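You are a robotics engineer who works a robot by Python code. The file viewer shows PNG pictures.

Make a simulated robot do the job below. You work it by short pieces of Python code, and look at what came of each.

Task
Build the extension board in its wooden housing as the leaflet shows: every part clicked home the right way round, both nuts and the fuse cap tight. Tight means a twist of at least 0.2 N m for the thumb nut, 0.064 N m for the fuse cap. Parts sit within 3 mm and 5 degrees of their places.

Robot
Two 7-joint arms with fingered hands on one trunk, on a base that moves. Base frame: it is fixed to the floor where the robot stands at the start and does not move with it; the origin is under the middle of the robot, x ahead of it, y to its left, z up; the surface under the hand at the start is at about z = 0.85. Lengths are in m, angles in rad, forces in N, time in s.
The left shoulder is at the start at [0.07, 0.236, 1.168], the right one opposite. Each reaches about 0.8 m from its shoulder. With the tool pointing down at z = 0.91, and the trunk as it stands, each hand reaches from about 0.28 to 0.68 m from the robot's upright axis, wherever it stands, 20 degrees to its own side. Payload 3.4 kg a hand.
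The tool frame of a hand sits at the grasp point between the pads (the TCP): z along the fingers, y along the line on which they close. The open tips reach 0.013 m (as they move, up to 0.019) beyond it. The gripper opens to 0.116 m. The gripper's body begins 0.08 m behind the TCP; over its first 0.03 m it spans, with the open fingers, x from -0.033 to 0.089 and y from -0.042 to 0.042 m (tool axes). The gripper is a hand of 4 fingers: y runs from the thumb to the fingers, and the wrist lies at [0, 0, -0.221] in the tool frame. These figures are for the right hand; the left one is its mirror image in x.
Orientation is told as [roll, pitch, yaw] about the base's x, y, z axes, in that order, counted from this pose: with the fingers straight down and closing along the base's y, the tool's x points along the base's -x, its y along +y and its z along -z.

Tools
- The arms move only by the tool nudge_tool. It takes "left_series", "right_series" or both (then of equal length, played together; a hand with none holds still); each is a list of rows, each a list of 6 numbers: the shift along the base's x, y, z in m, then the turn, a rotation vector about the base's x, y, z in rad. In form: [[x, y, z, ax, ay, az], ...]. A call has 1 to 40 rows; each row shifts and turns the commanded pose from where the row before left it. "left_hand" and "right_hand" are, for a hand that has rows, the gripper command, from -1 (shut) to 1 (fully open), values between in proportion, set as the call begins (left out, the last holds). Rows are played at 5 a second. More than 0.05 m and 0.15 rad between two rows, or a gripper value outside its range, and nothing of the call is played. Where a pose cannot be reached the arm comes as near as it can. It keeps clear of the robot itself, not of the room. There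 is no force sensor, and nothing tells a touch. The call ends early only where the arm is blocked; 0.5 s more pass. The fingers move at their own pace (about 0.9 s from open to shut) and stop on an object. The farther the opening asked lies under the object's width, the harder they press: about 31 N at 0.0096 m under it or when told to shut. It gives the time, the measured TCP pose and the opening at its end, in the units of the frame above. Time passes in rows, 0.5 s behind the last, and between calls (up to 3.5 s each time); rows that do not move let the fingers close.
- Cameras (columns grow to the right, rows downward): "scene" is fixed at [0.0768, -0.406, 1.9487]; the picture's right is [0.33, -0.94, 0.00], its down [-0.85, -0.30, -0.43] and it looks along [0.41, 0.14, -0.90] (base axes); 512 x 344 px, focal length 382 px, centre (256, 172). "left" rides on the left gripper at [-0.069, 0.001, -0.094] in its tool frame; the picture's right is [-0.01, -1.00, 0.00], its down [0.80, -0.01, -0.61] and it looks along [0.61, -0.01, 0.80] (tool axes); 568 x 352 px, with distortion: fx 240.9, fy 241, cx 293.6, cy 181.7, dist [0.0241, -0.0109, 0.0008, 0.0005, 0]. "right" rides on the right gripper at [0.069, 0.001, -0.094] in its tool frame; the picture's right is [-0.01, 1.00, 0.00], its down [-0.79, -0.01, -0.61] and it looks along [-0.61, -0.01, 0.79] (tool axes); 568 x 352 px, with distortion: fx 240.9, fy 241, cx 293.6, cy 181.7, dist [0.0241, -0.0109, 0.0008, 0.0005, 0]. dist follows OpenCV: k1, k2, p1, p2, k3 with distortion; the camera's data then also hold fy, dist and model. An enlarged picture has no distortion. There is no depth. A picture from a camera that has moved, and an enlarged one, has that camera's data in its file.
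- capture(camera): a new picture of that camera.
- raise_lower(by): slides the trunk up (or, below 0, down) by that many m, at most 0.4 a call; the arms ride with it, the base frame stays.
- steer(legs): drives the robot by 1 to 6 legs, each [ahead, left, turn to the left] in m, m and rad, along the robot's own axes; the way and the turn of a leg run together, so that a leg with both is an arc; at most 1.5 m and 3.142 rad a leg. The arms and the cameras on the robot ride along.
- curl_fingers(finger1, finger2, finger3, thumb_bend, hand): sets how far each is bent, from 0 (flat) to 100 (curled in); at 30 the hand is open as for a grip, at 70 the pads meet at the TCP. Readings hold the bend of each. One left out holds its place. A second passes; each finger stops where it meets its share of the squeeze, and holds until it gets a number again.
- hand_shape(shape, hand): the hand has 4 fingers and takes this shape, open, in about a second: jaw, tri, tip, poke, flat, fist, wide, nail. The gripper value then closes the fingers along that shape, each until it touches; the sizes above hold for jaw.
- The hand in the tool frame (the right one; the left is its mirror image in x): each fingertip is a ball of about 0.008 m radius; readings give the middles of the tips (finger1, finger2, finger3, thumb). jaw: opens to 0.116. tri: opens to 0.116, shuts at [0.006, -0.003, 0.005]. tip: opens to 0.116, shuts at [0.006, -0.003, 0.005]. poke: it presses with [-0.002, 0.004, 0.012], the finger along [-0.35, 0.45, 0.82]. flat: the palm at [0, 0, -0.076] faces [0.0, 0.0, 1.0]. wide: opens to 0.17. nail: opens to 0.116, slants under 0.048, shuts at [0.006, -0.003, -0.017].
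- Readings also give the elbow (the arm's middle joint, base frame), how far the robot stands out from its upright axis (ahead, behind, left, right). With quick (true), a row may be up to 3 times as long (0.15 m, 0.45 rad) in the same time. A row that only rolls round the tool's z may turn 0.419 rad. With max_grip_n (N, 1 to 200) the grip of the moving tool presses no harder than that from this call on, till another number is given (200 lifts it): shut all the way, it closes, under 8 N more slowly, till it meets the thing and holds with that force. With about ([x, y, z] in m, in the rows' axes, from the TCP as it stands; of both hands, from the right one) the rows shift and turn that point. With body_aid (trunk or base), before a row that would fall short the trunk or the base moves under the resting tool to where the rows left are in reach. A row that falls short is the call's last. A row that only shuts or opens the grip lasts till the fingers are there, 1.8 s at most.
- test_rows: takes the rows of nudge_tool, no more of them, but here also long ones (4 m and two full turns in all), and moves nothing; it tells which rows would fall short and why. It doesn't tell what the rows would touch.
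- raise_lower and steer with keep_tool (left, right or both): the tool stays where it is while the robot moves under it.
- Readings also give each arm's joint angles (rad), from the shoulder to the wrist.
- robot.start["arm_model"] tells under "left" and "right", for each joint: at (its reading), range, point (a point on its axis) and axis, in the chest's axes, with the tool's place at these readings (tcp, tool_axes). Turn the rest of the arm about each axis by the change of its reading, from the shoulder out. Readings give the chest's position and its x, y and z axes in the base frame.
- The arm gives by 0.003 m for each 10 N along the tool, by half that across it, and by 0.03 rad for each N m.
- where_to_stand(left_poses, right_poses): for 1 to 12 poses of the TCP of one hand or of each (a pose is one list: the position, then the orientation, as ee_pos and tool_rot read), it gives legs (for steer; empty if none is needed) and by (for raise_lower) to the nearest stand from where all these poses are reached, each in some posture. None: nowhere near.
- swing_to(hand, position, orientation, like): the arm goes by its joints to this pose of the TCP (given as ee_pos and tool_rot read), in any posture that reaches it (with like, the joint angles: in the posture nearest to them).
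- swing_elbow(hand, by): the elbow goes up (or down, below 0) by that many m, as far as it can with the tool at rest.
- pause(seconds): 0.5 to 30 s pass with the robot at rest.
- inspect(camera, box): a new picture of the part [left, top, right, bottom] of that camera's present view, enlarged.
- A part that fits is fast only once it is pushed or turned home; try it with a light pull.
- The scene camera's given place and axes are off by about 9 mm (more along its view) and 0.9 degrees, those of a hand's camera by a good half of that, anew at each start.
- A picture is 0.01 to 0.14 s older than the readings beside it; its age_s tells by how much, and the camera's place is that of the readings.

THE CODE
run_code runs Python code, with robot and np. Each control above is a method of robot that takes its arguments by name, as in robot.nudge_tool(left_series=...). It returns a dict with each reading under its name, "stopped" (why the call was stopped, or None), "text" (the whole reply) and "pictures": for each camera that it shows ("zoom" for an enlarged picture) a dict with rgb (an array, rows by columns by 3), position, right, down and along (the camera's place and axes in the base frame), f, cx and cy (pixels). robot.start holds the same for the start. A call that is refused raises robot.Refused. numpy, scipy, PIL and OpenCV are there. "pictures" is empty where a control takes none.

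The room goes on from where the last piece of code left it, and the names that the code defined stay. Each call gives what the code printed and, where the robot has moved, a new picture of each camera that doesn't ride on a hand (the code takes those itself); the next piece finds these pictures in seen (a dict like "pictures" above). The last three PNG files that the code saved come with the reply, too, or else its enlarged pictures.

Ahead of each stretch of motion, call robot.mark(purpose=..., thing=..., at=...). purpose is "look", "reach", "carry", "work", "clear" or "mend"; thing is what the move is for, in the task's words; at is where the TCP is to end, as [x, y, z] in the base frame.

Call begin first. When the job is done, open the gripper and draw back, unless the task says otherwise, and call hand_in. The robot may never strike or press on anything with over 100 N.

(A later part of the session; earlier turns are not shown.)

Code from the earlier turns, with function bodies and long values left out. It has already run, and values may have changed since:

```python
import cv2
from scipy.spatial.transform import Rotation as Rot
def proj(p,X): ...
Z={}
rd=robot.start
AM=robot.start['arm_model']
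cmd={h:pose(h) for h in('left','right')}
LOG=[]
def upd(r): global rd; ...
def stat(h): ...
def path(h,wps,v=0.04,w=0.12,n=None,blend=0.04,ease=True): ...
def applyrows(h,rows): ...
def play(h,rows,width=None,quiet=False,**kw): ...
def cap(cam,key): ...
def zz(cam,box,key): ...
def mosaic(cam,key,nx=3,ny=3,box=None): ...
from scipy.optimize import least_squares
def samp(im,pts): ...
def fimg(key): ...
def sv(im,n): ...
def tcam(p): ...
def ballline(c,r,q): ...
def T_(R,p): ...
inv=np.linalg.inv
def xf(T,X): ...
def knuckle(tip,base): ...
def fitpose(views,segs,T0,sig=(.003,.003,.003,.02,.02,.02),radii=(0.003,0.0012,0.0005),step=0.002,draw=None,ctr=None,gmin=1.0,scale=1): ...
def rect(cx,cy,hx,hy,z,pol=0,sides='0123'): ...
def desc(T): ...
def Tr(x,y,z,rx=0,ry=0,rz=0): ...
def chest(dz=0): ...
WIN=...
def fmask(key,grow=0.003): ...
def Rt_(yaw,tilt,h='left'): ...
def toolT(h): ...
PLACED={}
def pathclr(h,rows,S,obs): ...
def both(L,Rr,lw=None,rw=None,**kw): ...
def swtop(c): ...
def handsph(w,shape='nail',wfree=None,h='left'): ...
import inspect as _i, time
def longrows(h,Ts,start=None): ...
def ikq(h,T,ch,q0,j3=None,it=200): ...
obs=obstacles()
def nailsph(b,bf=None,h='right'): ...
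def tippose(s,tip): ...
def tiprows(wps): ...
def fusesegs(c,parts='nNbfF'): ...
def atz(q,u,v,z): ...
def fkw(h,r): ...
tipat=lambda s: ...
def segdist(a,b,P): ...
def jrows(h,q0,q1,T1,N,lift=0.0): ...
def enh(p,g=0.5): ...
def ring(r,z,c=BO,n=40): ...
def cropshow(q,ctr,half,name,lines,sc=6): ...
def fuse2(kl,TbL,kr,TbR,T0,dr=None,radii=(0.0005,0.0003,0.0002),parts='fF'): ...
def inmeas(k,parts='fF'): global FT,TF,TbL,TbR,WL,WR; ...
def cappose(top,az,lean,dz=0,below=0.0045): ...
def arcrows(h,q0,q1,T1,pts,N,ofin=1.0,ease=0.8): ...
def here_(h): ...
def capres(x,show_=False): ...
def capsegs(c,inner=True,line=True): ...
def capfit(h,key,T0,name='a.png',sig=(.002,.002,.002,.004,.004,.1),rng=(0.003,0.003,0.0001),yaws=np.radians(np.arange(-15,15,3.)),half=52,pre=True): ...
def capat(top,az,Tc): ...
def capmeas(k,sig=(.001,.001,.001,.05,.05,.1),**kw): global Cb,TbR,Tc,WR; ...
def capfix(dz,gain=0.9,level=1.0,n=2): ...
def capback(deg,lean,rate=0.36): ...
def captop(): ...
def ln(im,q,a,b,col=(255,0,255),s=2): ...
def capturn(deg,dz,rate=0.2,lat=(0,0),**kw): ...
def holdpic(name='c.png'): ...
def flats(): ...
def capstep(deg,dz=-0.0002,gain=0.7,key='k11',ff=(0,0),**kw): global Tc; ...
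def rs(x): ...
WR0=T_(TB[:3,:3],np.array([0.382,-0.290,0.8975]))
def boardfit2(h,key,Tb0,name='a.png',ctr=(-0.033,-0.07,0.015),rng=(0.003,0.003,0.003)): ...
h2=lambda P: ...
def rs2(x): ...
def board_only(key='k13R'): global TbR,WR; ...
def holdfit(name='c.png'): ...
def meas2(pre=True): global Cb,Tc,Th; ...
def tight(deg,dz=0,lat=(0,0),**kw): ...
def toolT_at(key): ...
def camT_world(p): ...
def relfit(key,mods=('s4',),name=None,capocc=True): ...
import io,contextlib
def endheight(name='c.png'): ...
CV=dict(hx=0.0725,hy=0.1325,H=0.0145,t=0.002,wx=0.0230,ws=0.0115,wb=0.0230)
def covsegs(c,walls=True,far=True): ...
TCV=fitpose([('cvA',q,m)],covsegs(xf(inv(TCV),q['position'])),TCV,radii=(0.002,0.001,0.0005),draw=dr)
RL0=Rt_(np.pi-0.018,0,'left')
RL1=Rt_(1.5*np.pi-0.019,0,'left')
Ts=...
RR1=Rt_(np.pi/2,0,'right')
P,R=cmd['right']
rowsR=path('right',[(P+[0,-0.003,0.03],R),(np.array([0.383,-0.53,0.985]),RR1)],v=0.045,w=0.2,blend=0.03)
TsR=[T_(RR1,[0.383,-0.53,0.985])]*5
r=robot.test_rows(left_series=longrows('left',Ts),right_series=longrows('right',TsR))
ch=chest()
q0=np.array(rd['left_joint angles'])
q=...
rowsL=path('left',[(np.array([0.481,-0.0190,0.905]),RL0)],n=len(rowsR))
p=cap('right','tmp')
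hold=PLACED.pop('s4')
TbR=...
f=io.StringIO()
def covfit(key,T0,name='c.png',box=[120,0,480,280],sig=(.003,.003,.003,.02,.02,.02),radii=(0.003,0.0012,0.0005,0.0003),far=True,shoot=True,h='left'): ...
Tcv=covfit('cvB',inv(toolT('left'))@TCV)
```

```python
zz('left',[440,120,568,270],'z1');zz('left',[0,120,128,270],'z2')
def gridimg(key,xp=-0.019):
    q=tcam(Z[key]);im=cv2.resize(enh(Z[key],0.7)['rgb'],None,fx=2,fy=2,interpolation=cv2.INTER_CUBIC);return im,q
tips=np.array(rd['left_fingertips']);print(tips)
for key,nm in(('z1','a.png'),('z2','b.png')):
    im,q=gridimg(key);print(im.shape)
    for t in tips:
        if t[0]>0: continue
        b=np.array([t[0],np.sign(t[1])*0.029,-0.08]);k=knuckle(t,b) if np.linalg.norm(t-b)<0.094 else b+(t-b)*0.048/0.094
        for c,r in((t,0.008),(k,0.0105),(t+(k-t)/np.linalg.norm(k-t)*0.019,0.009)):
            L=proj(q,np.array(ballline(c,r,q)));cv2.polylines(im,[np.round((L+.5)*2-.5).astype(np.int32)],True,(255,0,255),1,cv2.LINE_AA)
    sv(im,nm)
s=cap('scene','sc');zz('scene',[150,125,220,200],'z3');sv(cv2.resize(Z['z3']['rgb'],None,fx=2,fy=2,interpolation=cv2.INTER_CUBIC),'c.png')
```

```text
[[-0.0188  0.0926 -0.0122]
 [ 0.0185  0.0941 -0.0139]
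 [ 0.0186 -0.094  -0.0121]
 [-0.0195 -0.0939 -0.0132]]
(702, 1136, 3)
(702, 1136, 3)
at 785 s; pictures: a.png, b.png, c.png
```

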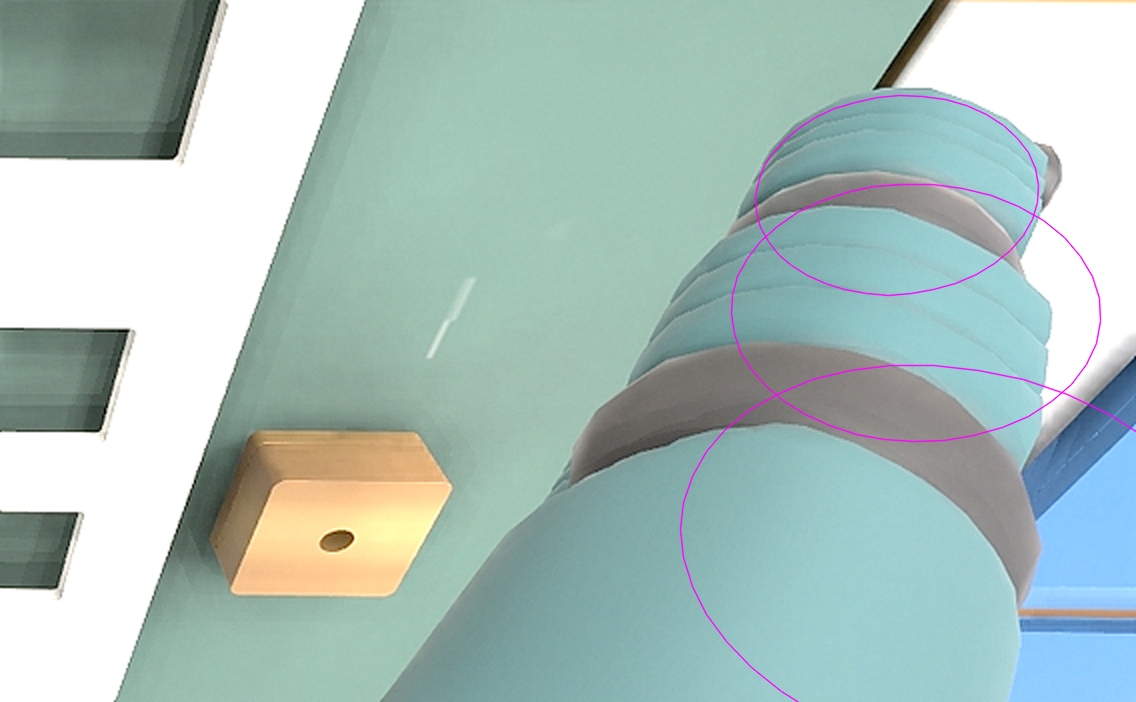

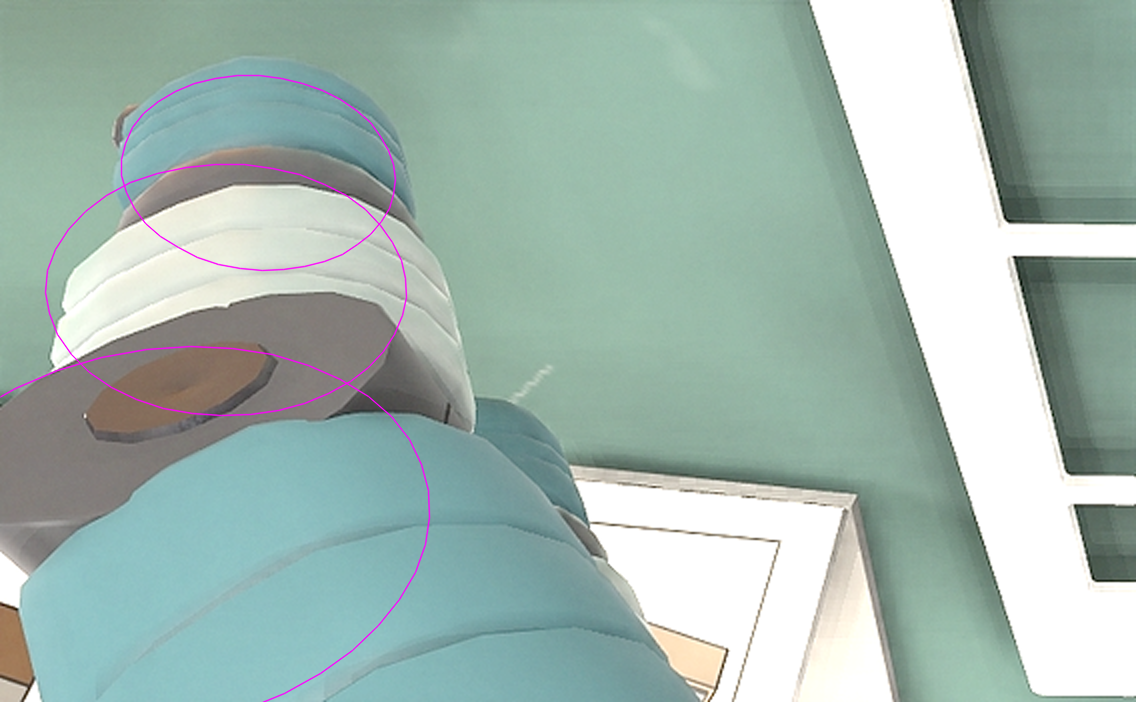

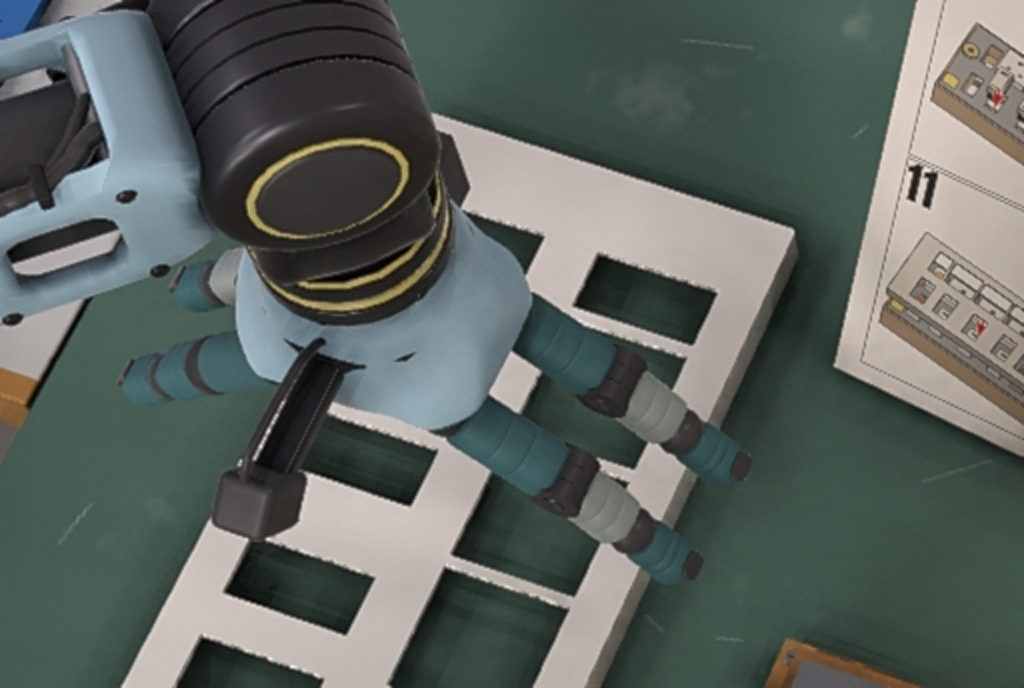

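```python
R=toolT('left')[:3,:3];d=R@(Tcv[:3,3]-np.array([0,0,-0.0105]));print(d)
P=cmd['left'][0];robot.mark(purpose='reach',thing='white cover',at=[float(x) for x in P+d])
W=toolT('left')@Tcv
play('left',[[float(x) for x in np.r_[d[:2]*a,d[2]*b,0,0,0]] for a,b in((.3,.14),(.4,.3),(.3,.3),(0,.18),(0,.08))])
Tcv=covfit('cvC',inv(toolT('left'))@W,box=[60,0,530,285]);print(desc(toolT('left')@Tcv),rd['left_fingertips'])
```

```text
[-0.003   0.0025 -0.0476]
left pos [ 0.4828 -0.0169  0.8551] rot [-0.002 -0.001  3.122] err mm [ 4.8 -0.4 -2.3] erot [ 0.002  0.001 -0.002] w 0.1698 q [1.499, 0.639, -1.691, 1.484, 1.522, -1.422, -0.747]
  fit n=577 med=0.037mm inl=0.79 dx=[-0.3 -0.1  0.3 -0.9 -1.3  0.1]
  cover in tool [  0.21   1.21 -10.77] axes y [ 1.     -0.0006 -0.0011] z [-0.0011 -0.0004 -1.    ]
[483.51 -19.27 865.09] rv [   -0.5    -0.6 -1590.1] [[-0.0188, 0.0926, -0.0122], [0.0185, 0.0941, -0.0139], [0.0186, -0.094, -0.0121], [-0.0195, -0.0939, -0.0132]]
at 787 s; pictures: scene, c.png
```

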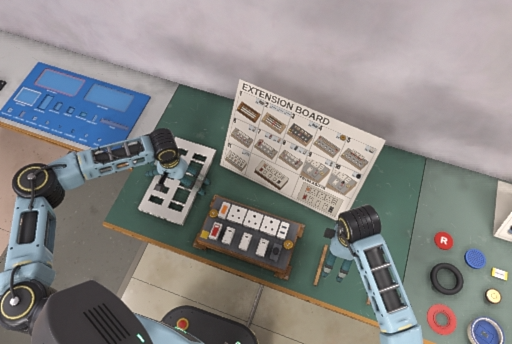

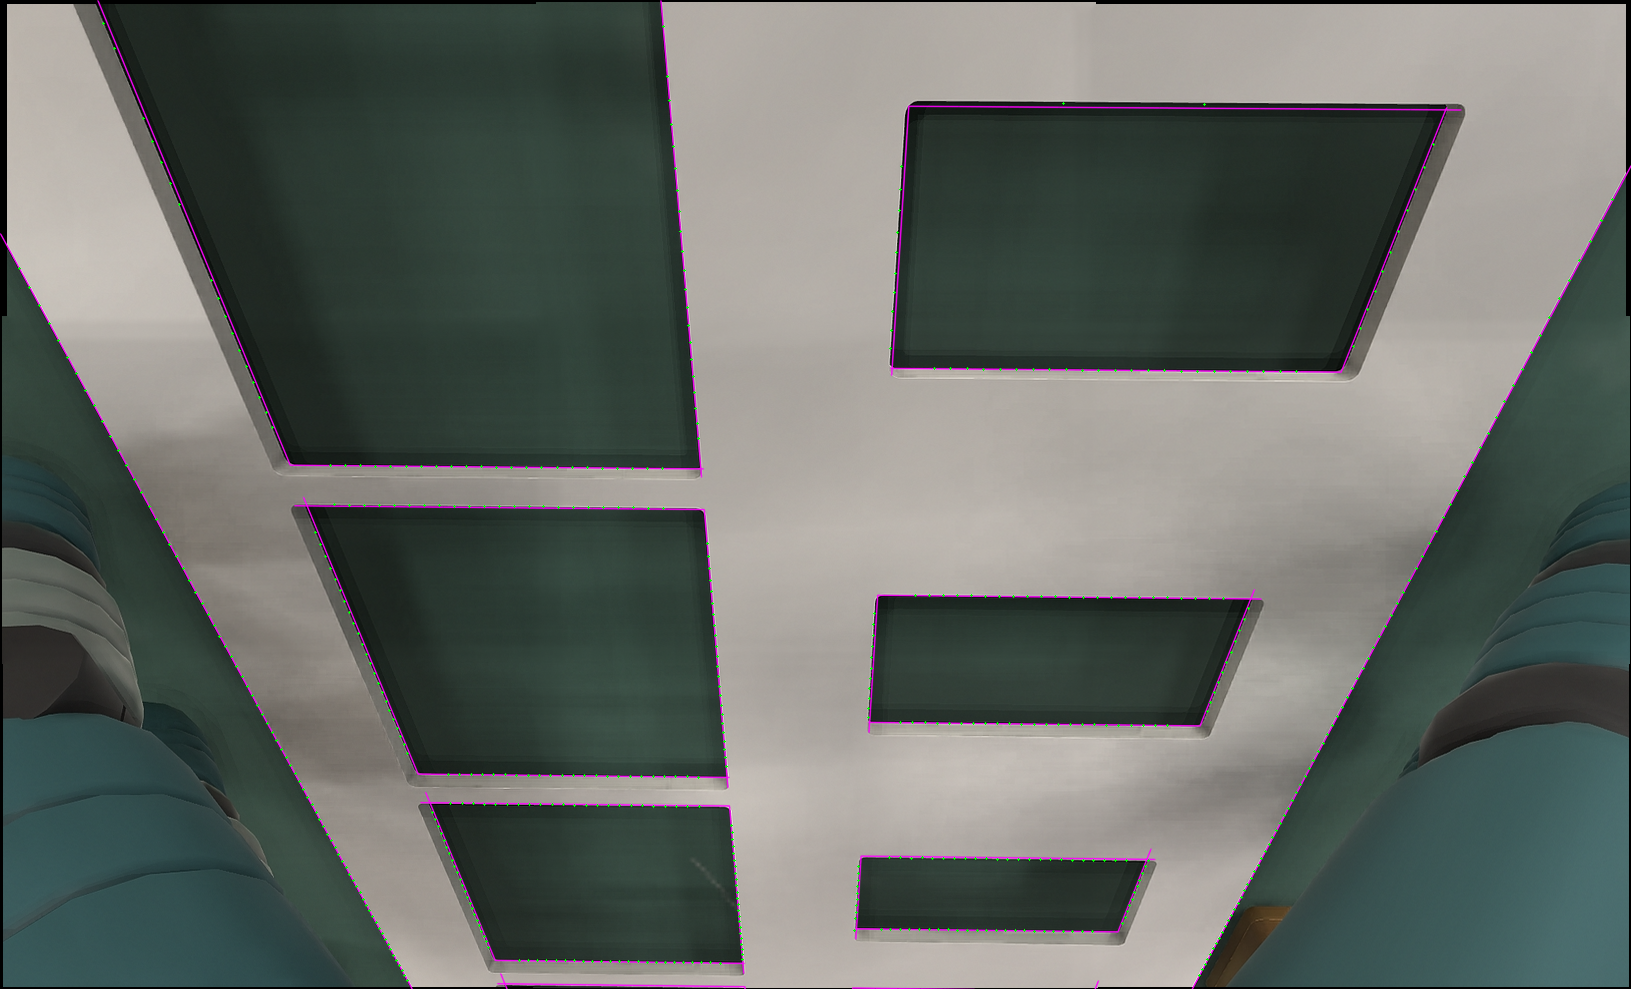

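```python
def playw(rows,val=None,**kw):
    a={'left_series':rows}
    if val is not None: a['left_hand']=val
    r=upd(robot.nudge_tool(**a,**kw));applyrows('left',rows);stat('left');print(rd['left_fingertips'],rd['left_bend'])
    t=r['text']
    if 'short' in t or 'block' in t: print([l for l in t.split('\n') if 'short' in l or 'block' in l])
playw([[0,-0.0008,0,0,0,0],[0]*6,[0]*6],val=0.62,max_grip_n=10)
Tcv=covfit('cvC',Tcv,box=[60,0,530,285]);print(desc(toolT('left')@Tcv))
```

```text
left pos [ 0.4815 -0.0189  0.8566] rot [0.   0.   3.12] err mm [ 3.5 -1.6 -0.8] erot [ 0.    -0.    -0.004] w 0.1464 q [1.503, 0.639, -1.689, 1.484, 1.524, -1.424, -0.747]
[[-0.019, 0.0808, -0.0047], [0.0191, 0.0805, -0.0049], [0.0182, -0.0799, -0.0039], [-0.0192, -0.0801, -0.0042]] [13.0, 14.0, 14.0, 32.0]
  fit n=548 med=0.076mm inl=0.75 dx=[-1.3  0.1 -2.2  0.1  1.5 -0.9]
  cover in tool [ 0.3  -0.09 -8.53] axes y [ 1.      0.0003 -0.0012] z [-0.0012  0.001  -1.    ]
[482.8  -18.4  865.14] rv [    1.2    -1.  -1591.2]
at 788 s; pictures: scene, c.png
```

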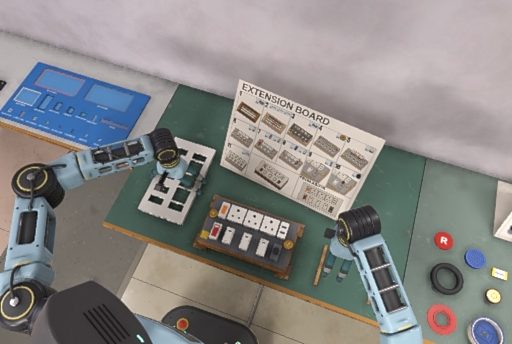

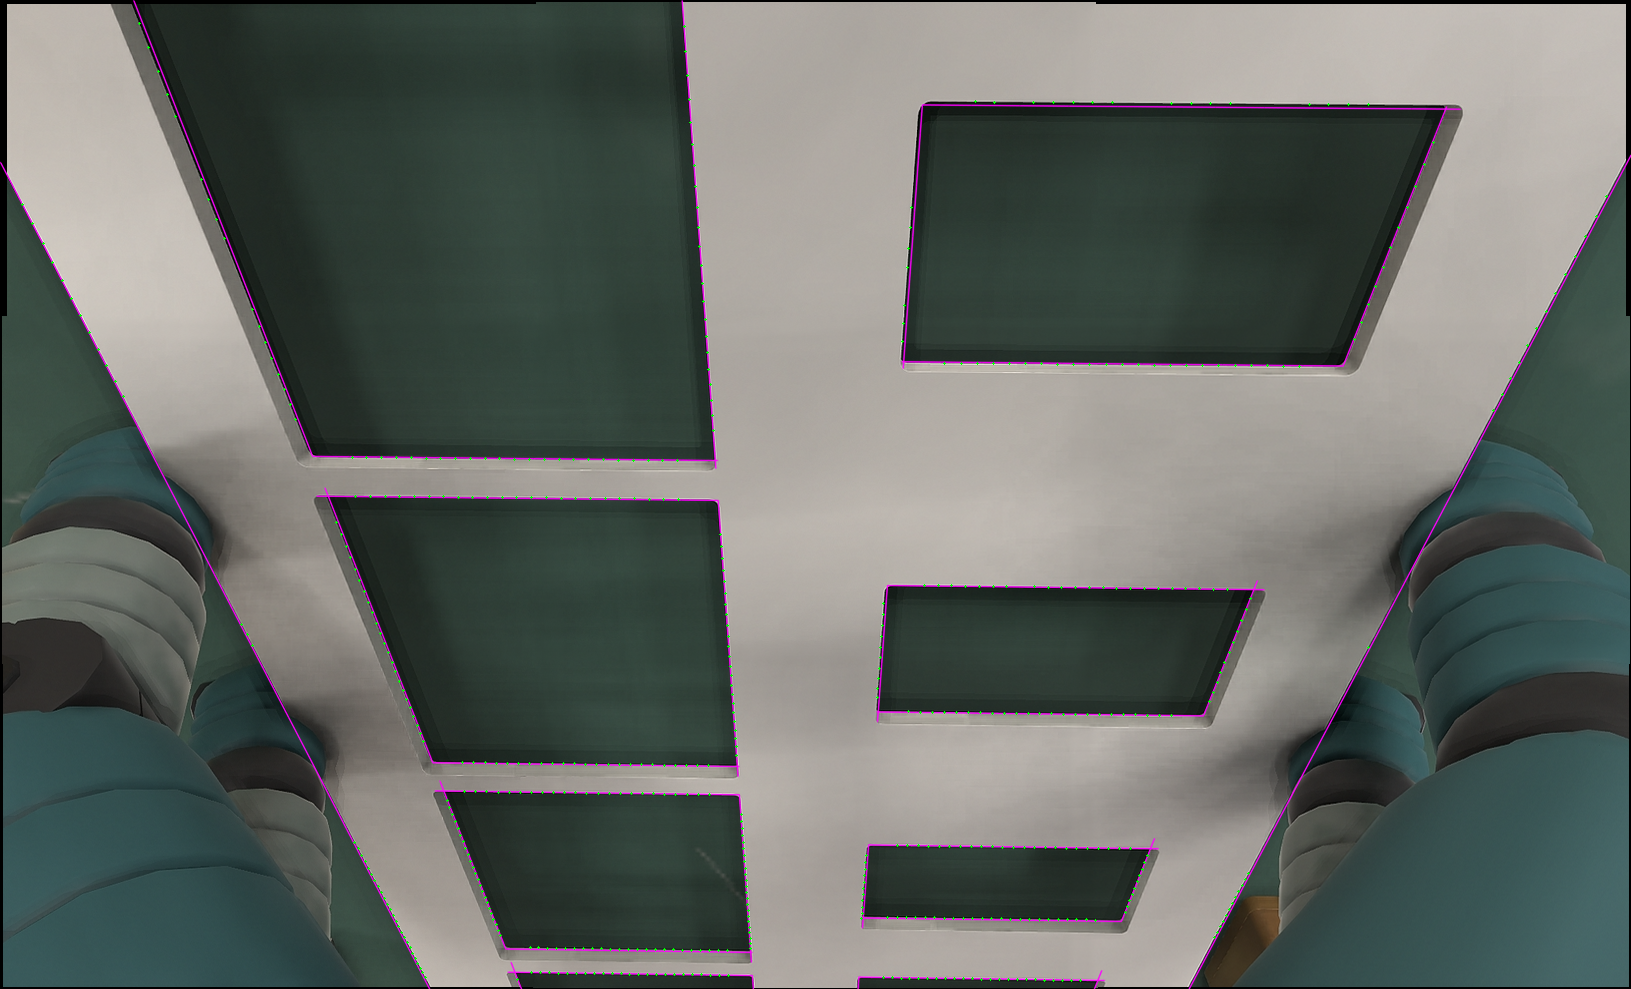

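```python
P=cmd['left'][0];robot.mark(purpose='carry',thing='white cover',at=[0.382,-0.290,0.905])
playw([[0,0,0.003,0,0,0],[0,0,0.005,0,0,0],[0,0,0.005,0,0,0]])
Tcv=covfit('cvC',Tcv,box=[60,0,530,285]);print(desc(toolT('left')@Tcv))
```

```text
left pos [ 0.4814 -0.0206  0.8686] rot [ 0.005 -0.002  3.122] err mm [ 3.4 -3.3 -1.8] erot [-0.005  0.002 -0.002] w 0.1424 q [1.518, 0.641, -1.676, 1.492, 1.536, -1.447, -0.742]
[[-0.0192, 0.0793, -0.0029], [0.0186, 0.0789, -0.0029], [0.0189, -0.0772, -0.0033], [-0.0185, -0.077, -0.0026]] [16.0, 16.0, 18.0, 32.0]
  fit n=354 med=0.056mm inl=0.86 dx=[ 2.2 -0.1 -5.5  2.  35.8  3.5]
  cover in tool [ 0.19  2.1  -2.99] axes y [ 1.     -0.0032 -0.0032] z [-0.0031  0.0369 -0.9993]
[482.49 -22.78 871.3 ] rv [   27.5    22.5 -1587.8]
at 790 s; pictures: scene, c.png
```

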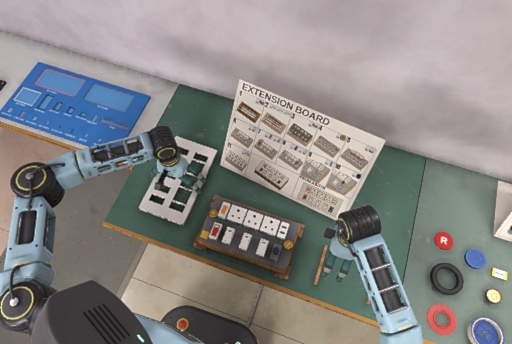

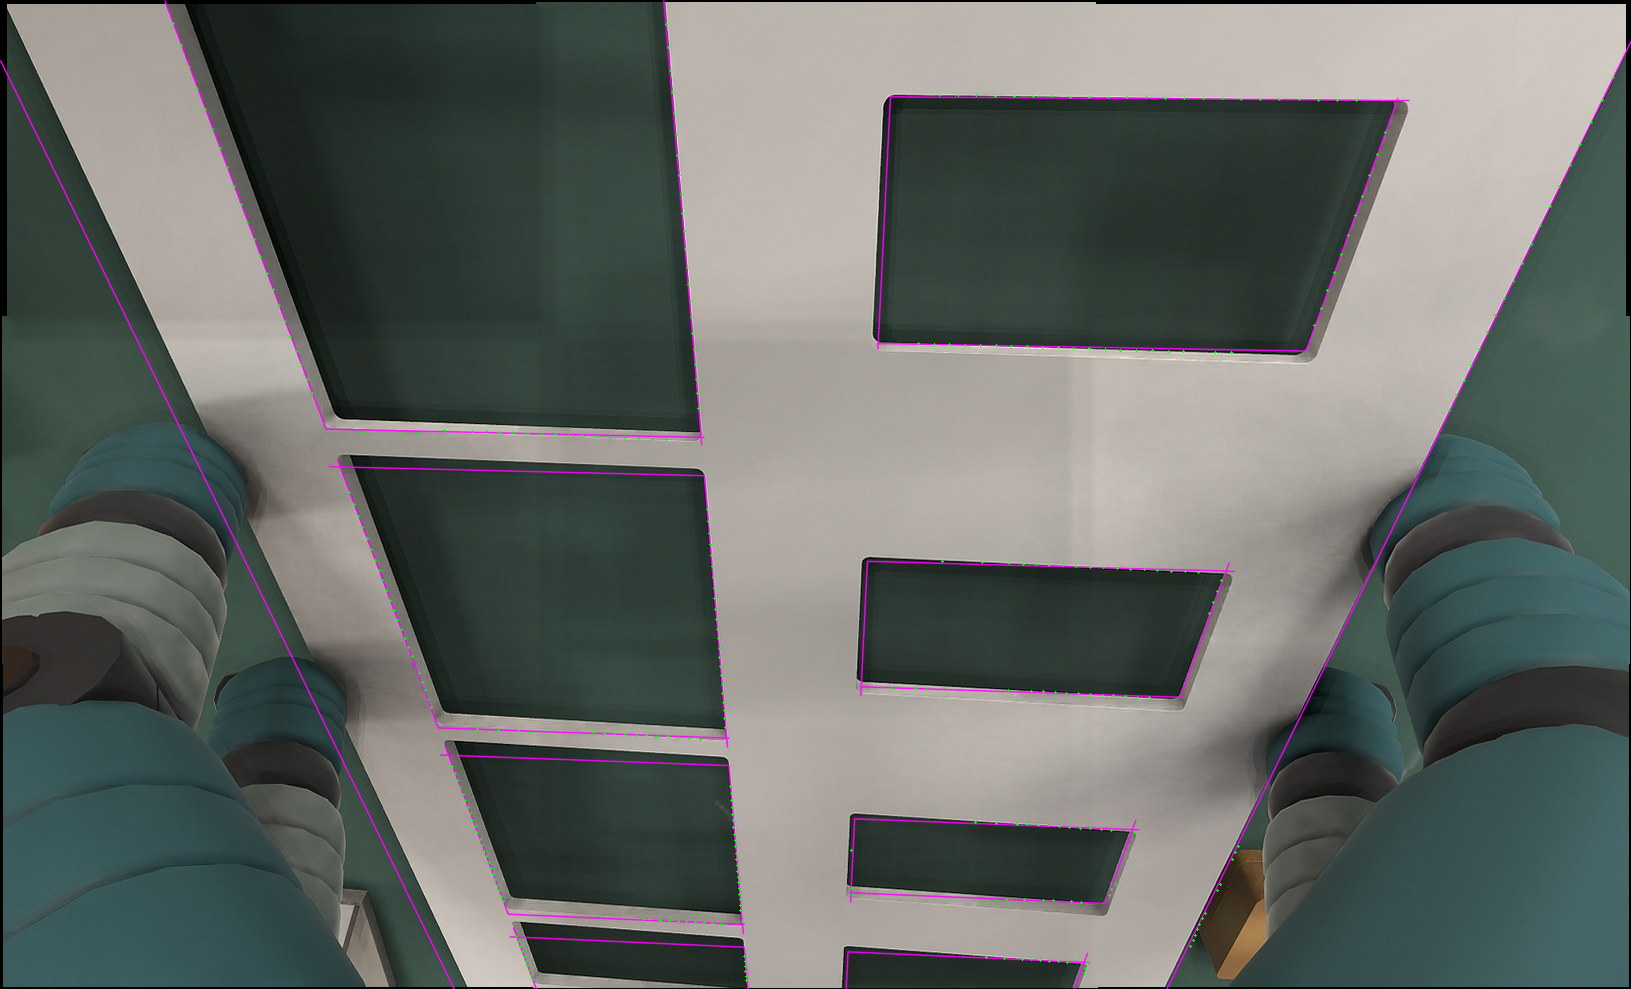

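```python
T0=Tcv.copy()
for r in (0.04,0.06):
    T=covfit('cvC',T0@Tr(0,0,-0.002,0,r-0.02,0),box=[60,0,530,285],sig=(.005,.005,.005,.05,.05,.02),radii=(0.004,0.003,0.002,0.001,0.0005,0.0003));W=toolT('left')@T;print(desc(W),[np.round(xf(W,np.array([sx*0.0725,0,0]))*1000,1) for sx in(1,-1)],[np.round(xf(T,np.array([sx*0.0725,0,0]))*1000,1) for sx in(1,-1)])
Tcv=T
for r in LOG:
    if 121<r['time']<175: print(r['time'],[ (h_[0],r[h_+'_shape'],r[h_+'_width'],np.round(r[h_+'_ee_pos'],3).tolist(),np.round(r[h_+'_tool_rot'],2).tolist()) for h_ in('left','right')])
```

```text
fit n=623 med=0.069mm inl=0.76 dx=[ 0.5  0.3  0.2 -2.8 10.6 -2.3]
  cover in tool [ 0.52  2.5  -1.18] axes y [ 1.     -0.001  -0.0003] z [-0.0002  0.0674 -0.9977]
[482.82 -23.2  869.49] rv [   49.6    48.7 -1589.6] [array([481.4, -95.5, 865. ]), array([484.2,  49.1, 874. ])] [array([ 0.6, 74.8,  3.7]), array([  0.4, -69.8,  -6.1])]
  fit n=608 med=0.073mm inl=0.75 dx=[ 0.4  0.2  0.4 -3.7 -8.  -2.5]
  cover in tool [ 0.38  2.43 -1.39] axes y [ 1.     -0.001   0.0006] z [ 0.0007  0.0688 -0.9976]
[482.67 -23.13 869.7 ] rv [   50.     50.5 -1589.7] [array([481.3, -95.5, 865.1]), array([484.1,  49.2, 874.3])] [array([ 0.4, 74.8,  3.6]), array([  0.3, -69.9,  -6.4])]
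121.3 [('l', 'jaw', 0.0002, [0.356, -0.011, 1.007], [0.0, -0.0, -0.01]), ('r', 'wide', 0.0, [0.429, -0.582, 0.908], [0.0, 0.0, -1.39])]
122.2 [('l', 'jaw', 0.0002, [0.356, -0.011, 1.007], [0.0, -0.0, -0.01]), ('r', 'nail', 0.1147, [0.43, -0.582, 0.908], [0.0, 0.0, -1.39])]
124.1 [('l', 'jaw', 0.0002, [0.356, -0.011, 1.007], [0.0, -0.0, -0.01]), ('r', 'nail', 0.0372, [0.43, -0.582, 0.908], [0.0, 0.0, -1.39])]
126.0 [('l', 'jaw', 0.0002, [0.356, -0.01, 1.007], [0.0, -0.0, -0.01]), ('r', 'nail', 0.0376, [0.412, -0.507, 0.865], [0.0, 0.0, -1.39])]
127.5 [('l', 'jaw', 0.0002, [0.356, -0.01, 1.007], [0.0, -0.01, -0.01]), ('r', 'nail', 0.0367, [0.412, -0.507, 0.844], [0.0, -0.0, -1.39])]
128.3 [('l', 'jaw', 0.0002, [0.357, -0.012, 1.006], [0.0, -0.01, -0.01]), ('r', 'nail', 0.0366, [0.412, -0.507, 0.844], [0.0, 0.0, -1.39])]
129.4 [('l', 'jaw', 0.0002, [0.357, -0.011, 1.006], [0.0, -0.0, -0.01]), ('r', 'nail', 0.0388, [0.411, -0.507, 0.849], [0.0, 0.0, -1.39])]
131.1 [('l', 'jaw', 0.0002, [0.357, -0.011, 1.006], [0.0, -0.0, -0.01]), ('r', 'nail', 0.0132, [0.41, -0.507, 0.852], [0.0, 0.0, -1.39])]
132.1 [('l', 'jaw', 0.0002, [0.357, -0.011, 1.006], [0.0, -0.0, -0.01]), ('r', 'nail', 0.0132, [0.408, -0.508, 0.861], [0.0, 0.0, -1.39])]
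137.1 [('l', 'jaw', 0.0002, [0.357, -0.01, 1.006], [0.0, -0.0, -0.01]), ('r', 'nail', 0.0131, [0.387, -0.219, 0.905], [0.01, -0.0, -1.58])]
138.0 [('l', 'jaw', 0.0002, [0.357, -0.01, 1.006], [0.0, -0.0, -0.01]), ('r', 'nail', 0.0131, [0.382, -0.221, 0.903], [0.0, -0.01, -1.59])]
138.8 [('l', 'jaw', 0.0002, [0.357, -0.01, 1.006], [0.0, -0.0, -0.01]), ('r', 'nail', 0.0131, [0.383, -0.221, 0.898], [0.0, -0.01, -1.59])]
139.9 [('l', 'jaw', 0.0002, [0.357, -0.01, 1.007], [0.0, -0.0, -0.01]), ('r', 'nail', 0.0131, [0.384, -0.22, 0.889], [-0.01, -0.01, -1.59])]
140.9 [('l', 'jaw', 0.0002, [0.356, -0.011, 1.007], [0.0, -0.01, -0.01]), ('r', 'nail', 0.0141, [0.383, -0.219, 0.888], [-0.0, -0.01, -1.59])]
142.0 [('l', 'jaw', 0.0002, [0.356, -0.009, 1.007], [0.0, -0.0, -0.01]), ('r', 'nail', 0.0136, [0.383, -0.219, 0.893], [-0.01, -0.01, -1.59])]
143.0 [('l', 'jaw', 0.0002, [0.356, -0.009, 1.007], [0.0, -0.0, -0.01]), ('r', 'nail', 0.0135, [0.383, -0.219, 0.888], [-0.0, -0.01, -1.59])]
144.2 [('l', 'jaw', 0.0002, [0.356, -0.009, 1.007], [0.0, -0.0, -0.01]), ('r', 'nail', 0.0377, [0.384, -0.22, 0.886], [-0.01, -0.02, -1.59])]
148.9 [('l', 'jaw', 0.0002, [0.356, -0.011, 1.007], [0.0, -0.0, -0.01]), ('r', 'nail', 0.0375, [0.526, -0.586, 0.883], [0.0, 0.0, -1.57])]
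150.2 [('l', 'jaw', 0.0002, [0.356, -0.011, 1.007], [0.0, -0.0, -0.01]), ('r', 'nail', 0.0375, [0.523, -0.59, 0.848], [0.0, 0.0, -1.57])]
150.8 [('l', 'jaw', 0.0002, [0.356, -0.011, 1.007], [0.0, -0.0, -0.01]), ('r', 'nail', 0.0375, [0.522, -0.589, 0.846], [0.0, 0.0, -1.57])]
152.3 [('l', 'jaw', 0.0002, [0.356, -0.011, 1.007], [0.0, -0.0, -0.01]), ('r', 'nail', 0.0138, [0.522, -0.589, 0.846], [0.0, 0.0, -1.57])]
153.5 [('l', 'jaw', 0.0002, [0.356, -0.011, 1.007], [0.0, -0.0, -0.01]), ('r', 'nail', 0.0097, [0.522, -0.59, 0.847], [0.0, 0.0, -1.57])]
154.5 [('l', 'jaw', 0.0002, [0.356, -0.011, 1.007], [0.0, -0.0, -0.01]), ('r', 'nail', 0.0299, [0.522, -0.589, 0.847], [0.0, 0.0, -1.57])]
155.1 [('l', 'jaw', 0.0002, [0.356, -0.011, 1.007], [0.0, -0.0, -0.01]), ('r', 'nail', 0.0298, [0.523, -0.587, 0.848], [0.0, 0.0, -1.57])]
156.4 [('l', 'jaw', 0.0002, [0.356, -0.011, 1.007], [0.0, -0.0, -0.01]), ('r', 'nail', 0.011, [0.523, -0.586, 0.848], [0.0, 0.0, -1.57])]
157.6 [('l', 'jaw', 0.0002, [0.356, -0.011, 1.007], [0.0, -0.0, -0.01]), ('r', 'nail', 0.0087, [0.522, -0.587, 0.863], [0.0, 0.0, -1.57])]
158.6 [('l', 'jaw', 0.0002, [0.356, -0.011, 1.007], [0.0, -0.0, -0.01]), ('r', 'nail', 0.0085, [0.522, -0.587, 0.863], [0.0, 0.0, -1.57])]
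162.0 [('l', 'jaw', 0.0002, [0.356, -0.011, 1.007], [0.0, -0.0, -0.01]), ('r', 'nail', 0.0085, [0.397, -0.416, 0.91], [-0.0, -0.0, -0.8])]
162.8 [('l', 'jaw', 0.0002, [0.356, -0.011, 1.007], [0.0, -0.0, -0.01]), ('r', 'nail', 0.0081, [0.396, -0.418, 0.908], [0.02, -0.01, -0.8])]
163.6 [('l', 'jaw', 0.0002, [0.356, -0.011, 1.006], [0.0, -0.0, -0.01]), ('r', 'nail', 0.008, [0.394, -0.42, 0.906], [0.02, -0.01, -0.8])]
164.7 [('l', 'jaw', 0.0002, [0.356, -0.012, 1.007], [0.0, -0.0, -0.01]), ('r', 'nail', 0.0068, [0.393, -0.42, 0.902], [0.02, -0.02, -0.8])]
167.8 [('l', 'jaw', 0.0002, [0.356, -0.011, 1.007], [0.0, -0.0, -0.01]), ('r', 'nail', 0.0331, [0.394, -0.419, 0.901], [0.01, -0.02, -0.8])]
168.9 [('l', 'jaw', 0.0002, [0.356, -0.011, 1.007], [0.0, -0.0, -0.01]), ('r', 'nail', 0.0331, [0.397, -0.42, 0.901], [0.0, -0.09, -0.73])]
170.4 [('l', 'jaw', 0.0002, [0.356, -0.011, 1.007], [0.0, -0.0, -0.01]), ('r', 'nail', 0.0108, [0.397, -0.42, 0.901], [0.0, -0.09, -0.73])]
173.6 [('l', 'jaw', 0.0002, [0.355, -0.009, 1.007], [0.0, -0.01, -0.01]), ('r', 'nail', 0.0093, [0.366, -0.419, 0.903], [0.0, -0.08, -2.3])]
at 790 s; pictures: c.png
```

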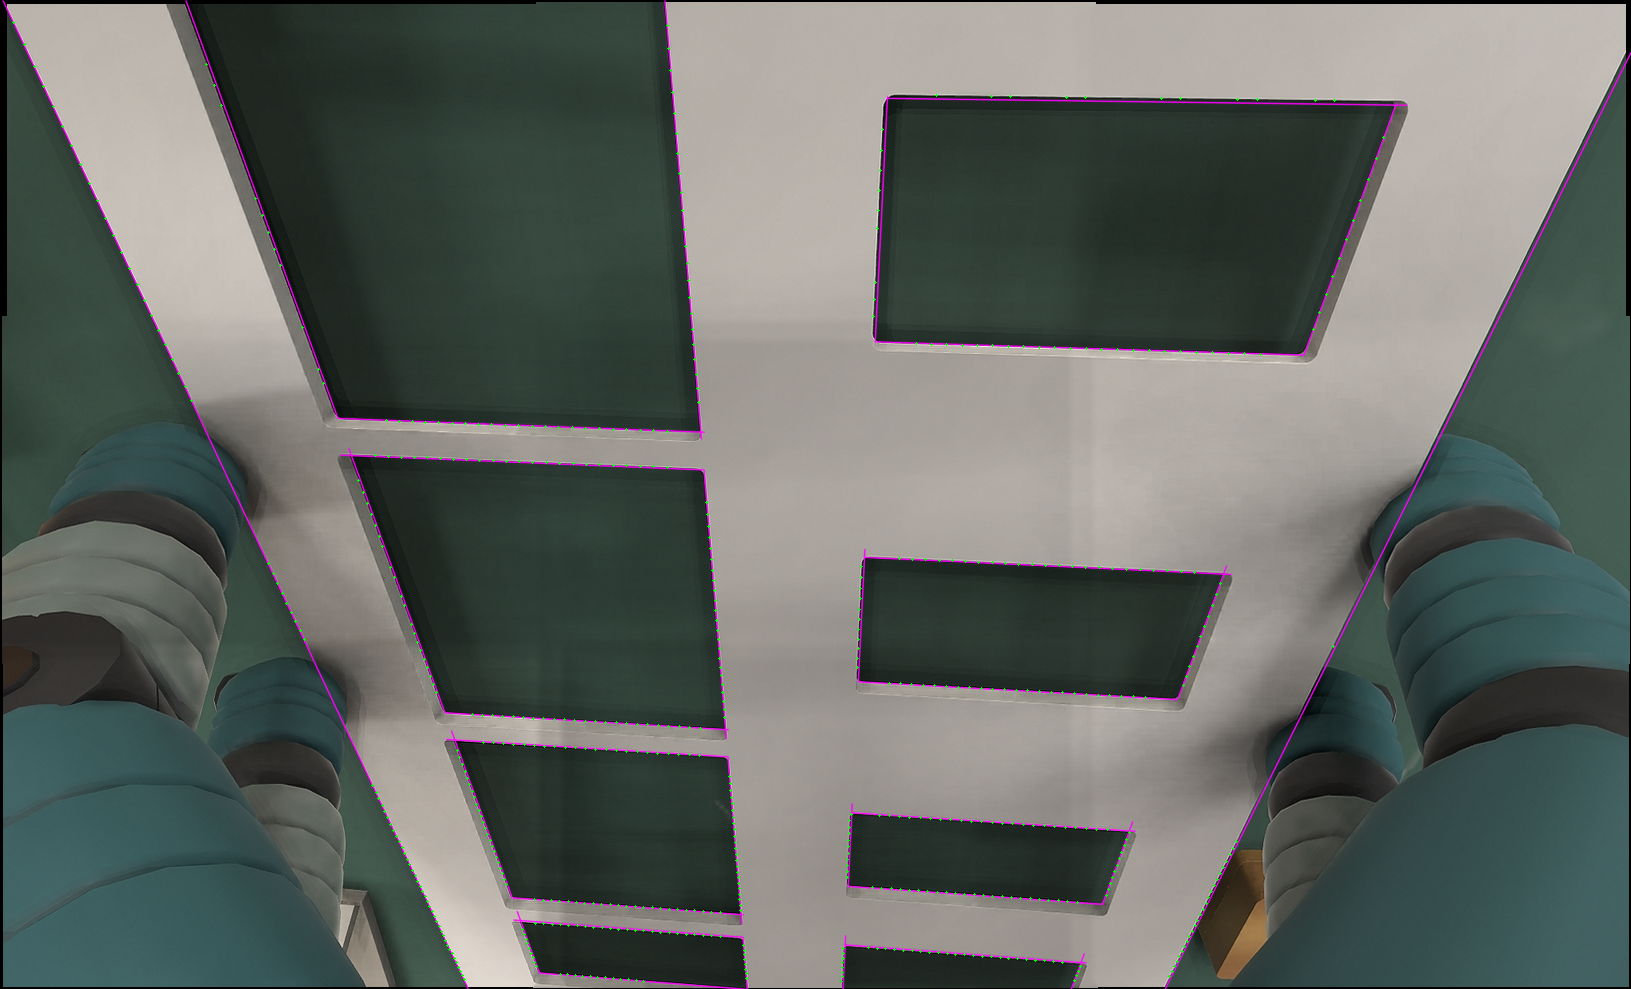

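```python
P=cmd['left'][0];robot.mark(purpose='mend',thing='white cover',at=[0.549,-0.019,0.886])
playw([[0,0.001,-0.004,0,0,0],[0,0.001,-0.005,0,0,0],[0,0,-0.002,0,0,0]])
P=cmd['left'][0]
rows=[[0]*6]+path('left',[(P+[0.004,0,0.022],RL0),(np.array([0.549,-0.0185,0.888]),RL0)],v=0.022,blend=0.02)
playw(rows,val=1.0)
upd(robot.hand_shape(shape='nail',hand='left'));print(rd['left_fingertips'],rd['left_shape'])
Tcv=covfit('cvD',inv(toolT('left'))@Tr(0.483,-0.020,0.865,0,0,-1.590),box=[120,0,470,250],radii=(0.005,0.003,0.0012,0.0005,0.0003));TCV=toolT('left')@Tcv;print(desc(TCV))
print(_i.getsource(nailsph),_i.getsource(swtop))
```

```text
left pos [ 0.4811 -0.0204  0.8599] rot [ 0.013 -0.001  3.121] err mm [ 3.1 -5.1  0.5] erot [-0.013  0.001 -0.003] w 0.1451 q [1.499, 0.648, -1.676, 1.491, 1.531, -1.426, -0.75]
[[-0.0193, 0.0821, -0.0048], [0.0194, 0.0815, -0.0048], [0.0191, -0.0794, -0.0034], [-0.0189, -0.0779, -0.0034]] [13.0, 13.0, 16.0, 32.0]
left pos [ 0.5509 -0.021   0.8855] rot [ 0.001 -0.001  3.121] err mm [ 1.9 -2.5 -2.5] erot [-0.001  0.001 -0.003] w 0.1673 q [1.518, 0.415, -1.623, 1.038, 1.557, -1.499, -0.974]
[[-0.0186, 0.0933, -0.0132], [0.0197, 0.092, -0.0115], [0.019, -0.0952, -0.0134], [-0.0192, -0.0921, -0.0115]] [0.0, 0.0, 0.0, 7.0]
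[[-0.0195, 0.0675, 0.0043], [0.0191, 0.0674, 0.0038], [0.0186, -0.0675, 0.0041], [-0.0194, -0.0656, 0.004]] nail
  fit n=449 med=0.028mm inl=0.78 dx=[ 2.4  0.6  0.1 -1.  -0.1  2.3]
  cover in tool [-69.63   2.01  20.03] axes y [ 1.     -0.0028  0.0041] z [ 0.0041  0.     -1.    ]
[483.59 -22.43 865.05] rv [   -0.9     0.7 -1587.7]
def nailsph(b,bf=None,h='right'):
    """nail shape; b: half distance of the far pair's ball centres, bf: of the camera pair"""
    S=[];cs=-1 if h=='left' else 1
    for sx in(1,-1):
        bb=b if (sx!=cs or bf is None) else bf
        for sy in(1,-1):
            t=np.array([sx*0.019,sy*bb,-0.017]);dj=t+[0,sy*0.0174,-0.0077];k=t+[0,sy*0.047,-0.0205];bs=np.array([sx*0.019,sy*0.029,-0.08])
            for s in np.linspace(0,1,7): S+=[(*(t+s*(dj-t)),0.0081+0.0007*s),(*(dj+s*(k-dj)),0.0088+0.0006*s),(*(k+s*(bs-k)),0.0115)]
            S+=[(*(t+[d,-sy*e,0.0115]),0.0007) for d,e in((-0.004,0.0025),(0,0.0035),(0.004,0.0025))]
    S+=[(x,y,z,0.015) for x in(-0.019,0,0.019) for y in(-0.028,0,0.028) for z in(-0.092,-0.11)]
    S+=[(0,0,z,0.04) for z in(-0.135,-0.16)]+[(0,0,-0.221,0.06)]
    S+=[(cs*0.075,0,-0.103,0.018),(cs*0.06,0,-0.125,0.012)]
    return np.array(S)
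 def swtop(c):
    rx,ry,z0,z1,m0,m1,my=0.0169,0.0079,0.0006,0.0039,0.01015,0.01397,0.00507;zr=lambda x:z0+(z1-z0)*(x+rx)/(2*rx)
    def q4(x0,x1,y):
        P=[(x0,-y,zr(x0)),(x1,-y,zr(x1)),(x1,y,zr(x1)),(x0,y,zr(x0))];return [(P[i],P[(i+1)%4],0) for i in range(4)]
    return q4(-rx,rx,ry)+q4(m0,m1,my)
at 795 s; pictures: scene, c.png
```

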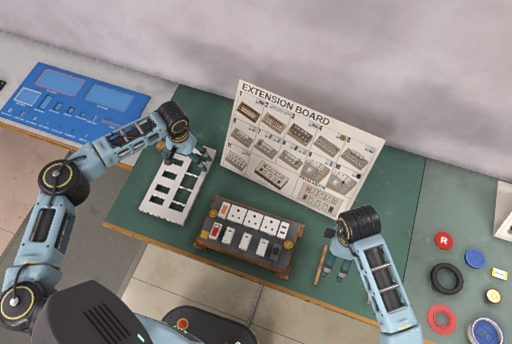

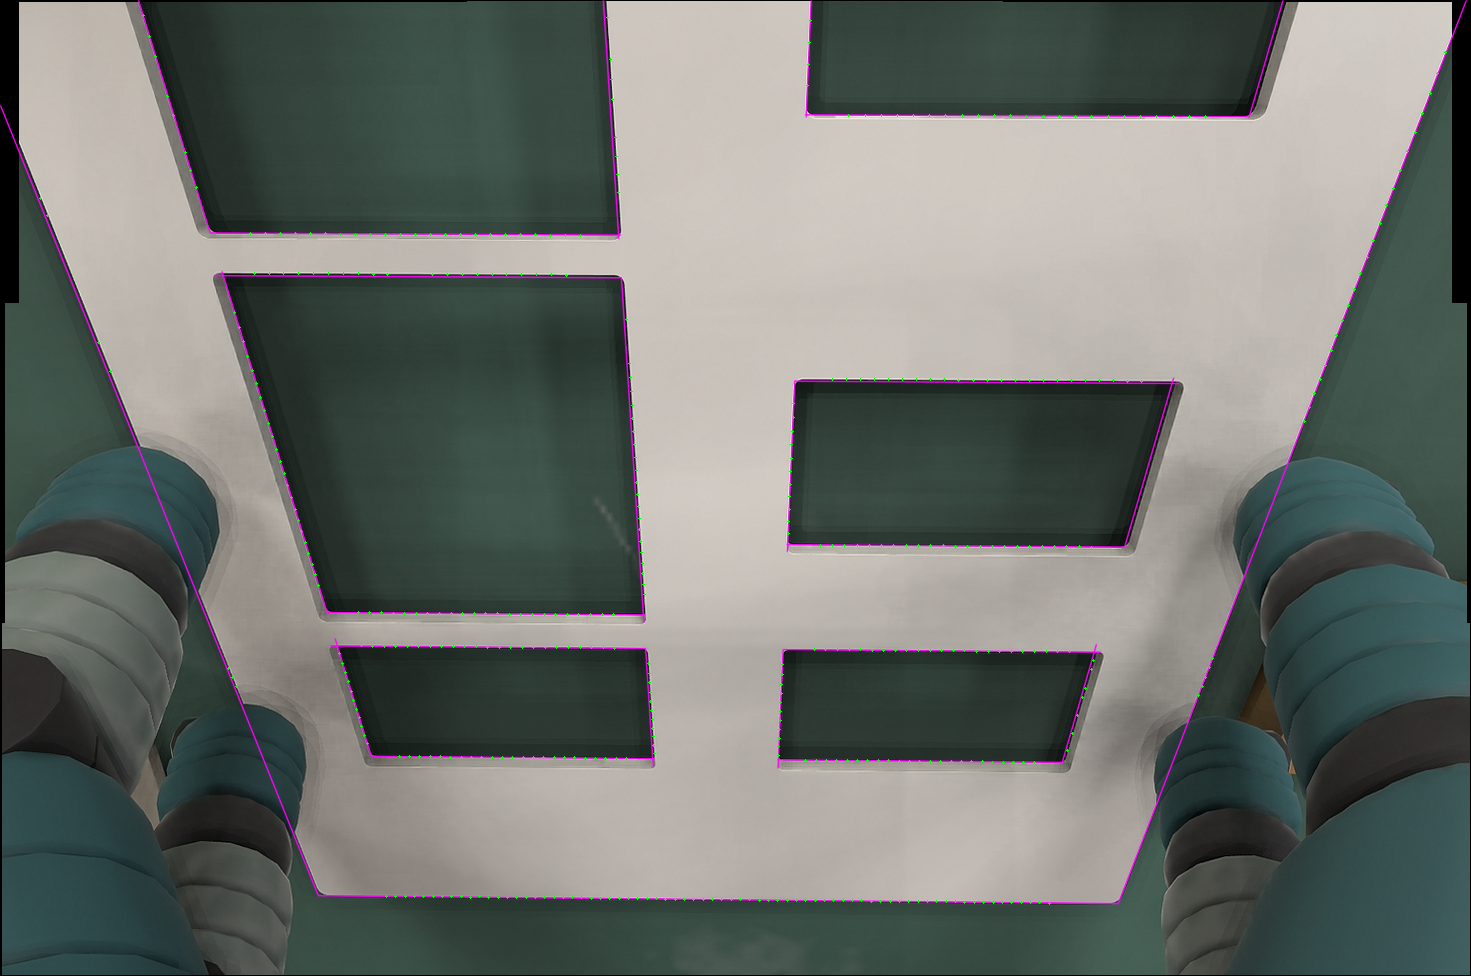

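```python
CV['cx']=0.033
def covsegs(c,walls=True,far=True):
    s=[];hx,hy=CV['hx'],CV['hy']
    sd=('0' if c[1]>-0.1325 else '')+('1' if c[0]<0.0725 else '')+('2' if c[1]<0.1325 else '')+('3' if c[0]>-0.0725 else '');s+=rect(0,0,hx,hy,0,1,sd)
    if walls: s+=rect(0,0,hx,hy,-CV['H'],1,''.join(k for k in'0123' if k not in sd))
    for k in'sb':
        for (cx,cy,_,h_) in WIN[k]:
            c0=0.033*np.sign(cx);w0=0.023 if h_>0.02 else 0.0115;cx=CV['cx']*np.sign(cx);wx=CV['wx'];wy=CV['wb'] if h_>0.02 else CV['ws']
            sd=('0' if c[1]<cy-w0 else '')+('1' if c[0]>c0+0.023 else '')+('2' if c[1]>cy+w0 else '')+('3' if c[0]<c0-0.023 else '')
            s+=rect(cx,cy,wx,wy,0,-1,sd)
            if far: s+=rect(cx,cy,wx,wy,-CV['t'],-1,''.join(k for k in'0123' if k not in sd))
    return s
def edgepts(key,T,segs,rad=0.0007):
    q=tcam(Z[key]);m=fmask(key);im=fimg(key);H,W=m.shape;out=[]
    for j,s in enumerate(segs):
        a,b=np.array(s[0]),np.array(s[1]);L=np.linalg.norm(b-a);d=(b-a)/L
        for t in np.linspace(0.12,0.88,max(int(L/0.003),3)):
            X=xf(T,a+t*(b-a));dep=(X-q['position'])@q['along']
            if dep<0.02: continue
            u=proj(q,X)[0]
            if not(25<u[0]<W-25 and 15<u[1]<H-15) or m[int(u[1]),int(u[0])]: continue
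            tt=proj(q,xf(T,a+t*(b-a)+d*1e-4))[0]-u;tt/=np.linalg.norm(tt);n=np.array([-tt[1],tt[0]]);r=max(rad*q['f']/dep,2);ss=np.arange(-r,r+.01,.5);P=u+ss[:,None]*n
            g=np.linalg.norm(np.gradient((samp(im,P)+samp(im,P+tt*1.5)+samp(im,P-tt*1.5))/3,axis=0),axis=1);k=g.argmax()
            if g[k]<3 or k in(0,len(ss)-1): continue
            w=np.clip(g-0.6*g[k],0,None);w[np.abs(np.arange(len(ss))-k)>4]=0;out.append((j,t,u+n*(w*ss).sum()/w.sum(),n,dep/q['f']))
    return out
views=[('cvD',Tcv),('cvB',inv(T_(*[np.eye(3),np.zeros(3)]))@covfit('cvB',T_(Tcv[:3,:3],np.array([-0.00289,-0.0024,0.03711])),shoot=False,name='x.png'))]
DAT=[]
for key,T in views:
    q=tcam(Z[key]);c=xf(inv(T),q['position']);DAT.append((q,T,c,edgepts(key,T,covsegs(c))))
names=['hx','hy','t','wx','ws','wb','cx'];CV0=dict(CV)
def rs3(x):
    for i,k in enumerate(names): CV[k]=CV0[k]+x[i]
    out=[]
    for v,(q,T,c,E) in enumerate(DAT):
        y=x[7+6*v:13+6*v];TT=T@T_(Rot.from_rotvec(y[3:]).as_matrix(),y[:3]);S=covsegs(c)
        X=np.array([np.array(S[j][0])*(1-t)+np.array(S[j][1])*t for j,t,_,_,_ in E]);out.append(((proj(q,xf(TT,X))-np.array([e[2] for e in E]))*np.array([e[3] for e in E])).sum(1)*np.array([e[4] for e in E]))
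    return np.concatenate(out)*1e4
s=least_squares(rs3,np.zeros(19),x_scale=1e-3,loss='cauchy',f_scale=0.7);e=rs3(s.x);print({k:round(CV[k]*1000,2) for k in names},np.median(abs(e))/10,np.round(s.x[7:]*1000,2))
```

```text
fit n=805 med=0.060mm inl=0.81 dx=[-0.   0.   0.   7.7 -0.6 -3.5]
  cover in tool [-2.89 -2.4  37.11] axes y [ 1.      0.0006 -0.0036] z [-0.0036 -0.0005 -1.    ]
{'hx': np.float64(72.0), 'hy': np.float64(131.99), 't': np.float64(2.55), 'wx': np.float64(23.21), 'ws': np.float64(11.71), 'wb': np.float64(23.22), 'cx': np.float64(33.01)} 0.007007497225542061 [-0.15 -0.18  0.48  0.71  0.66  0.23  0.05 -0.33  0.84 -2.23  0.3  -0.28]
at 795 s; pictures: x.png
```

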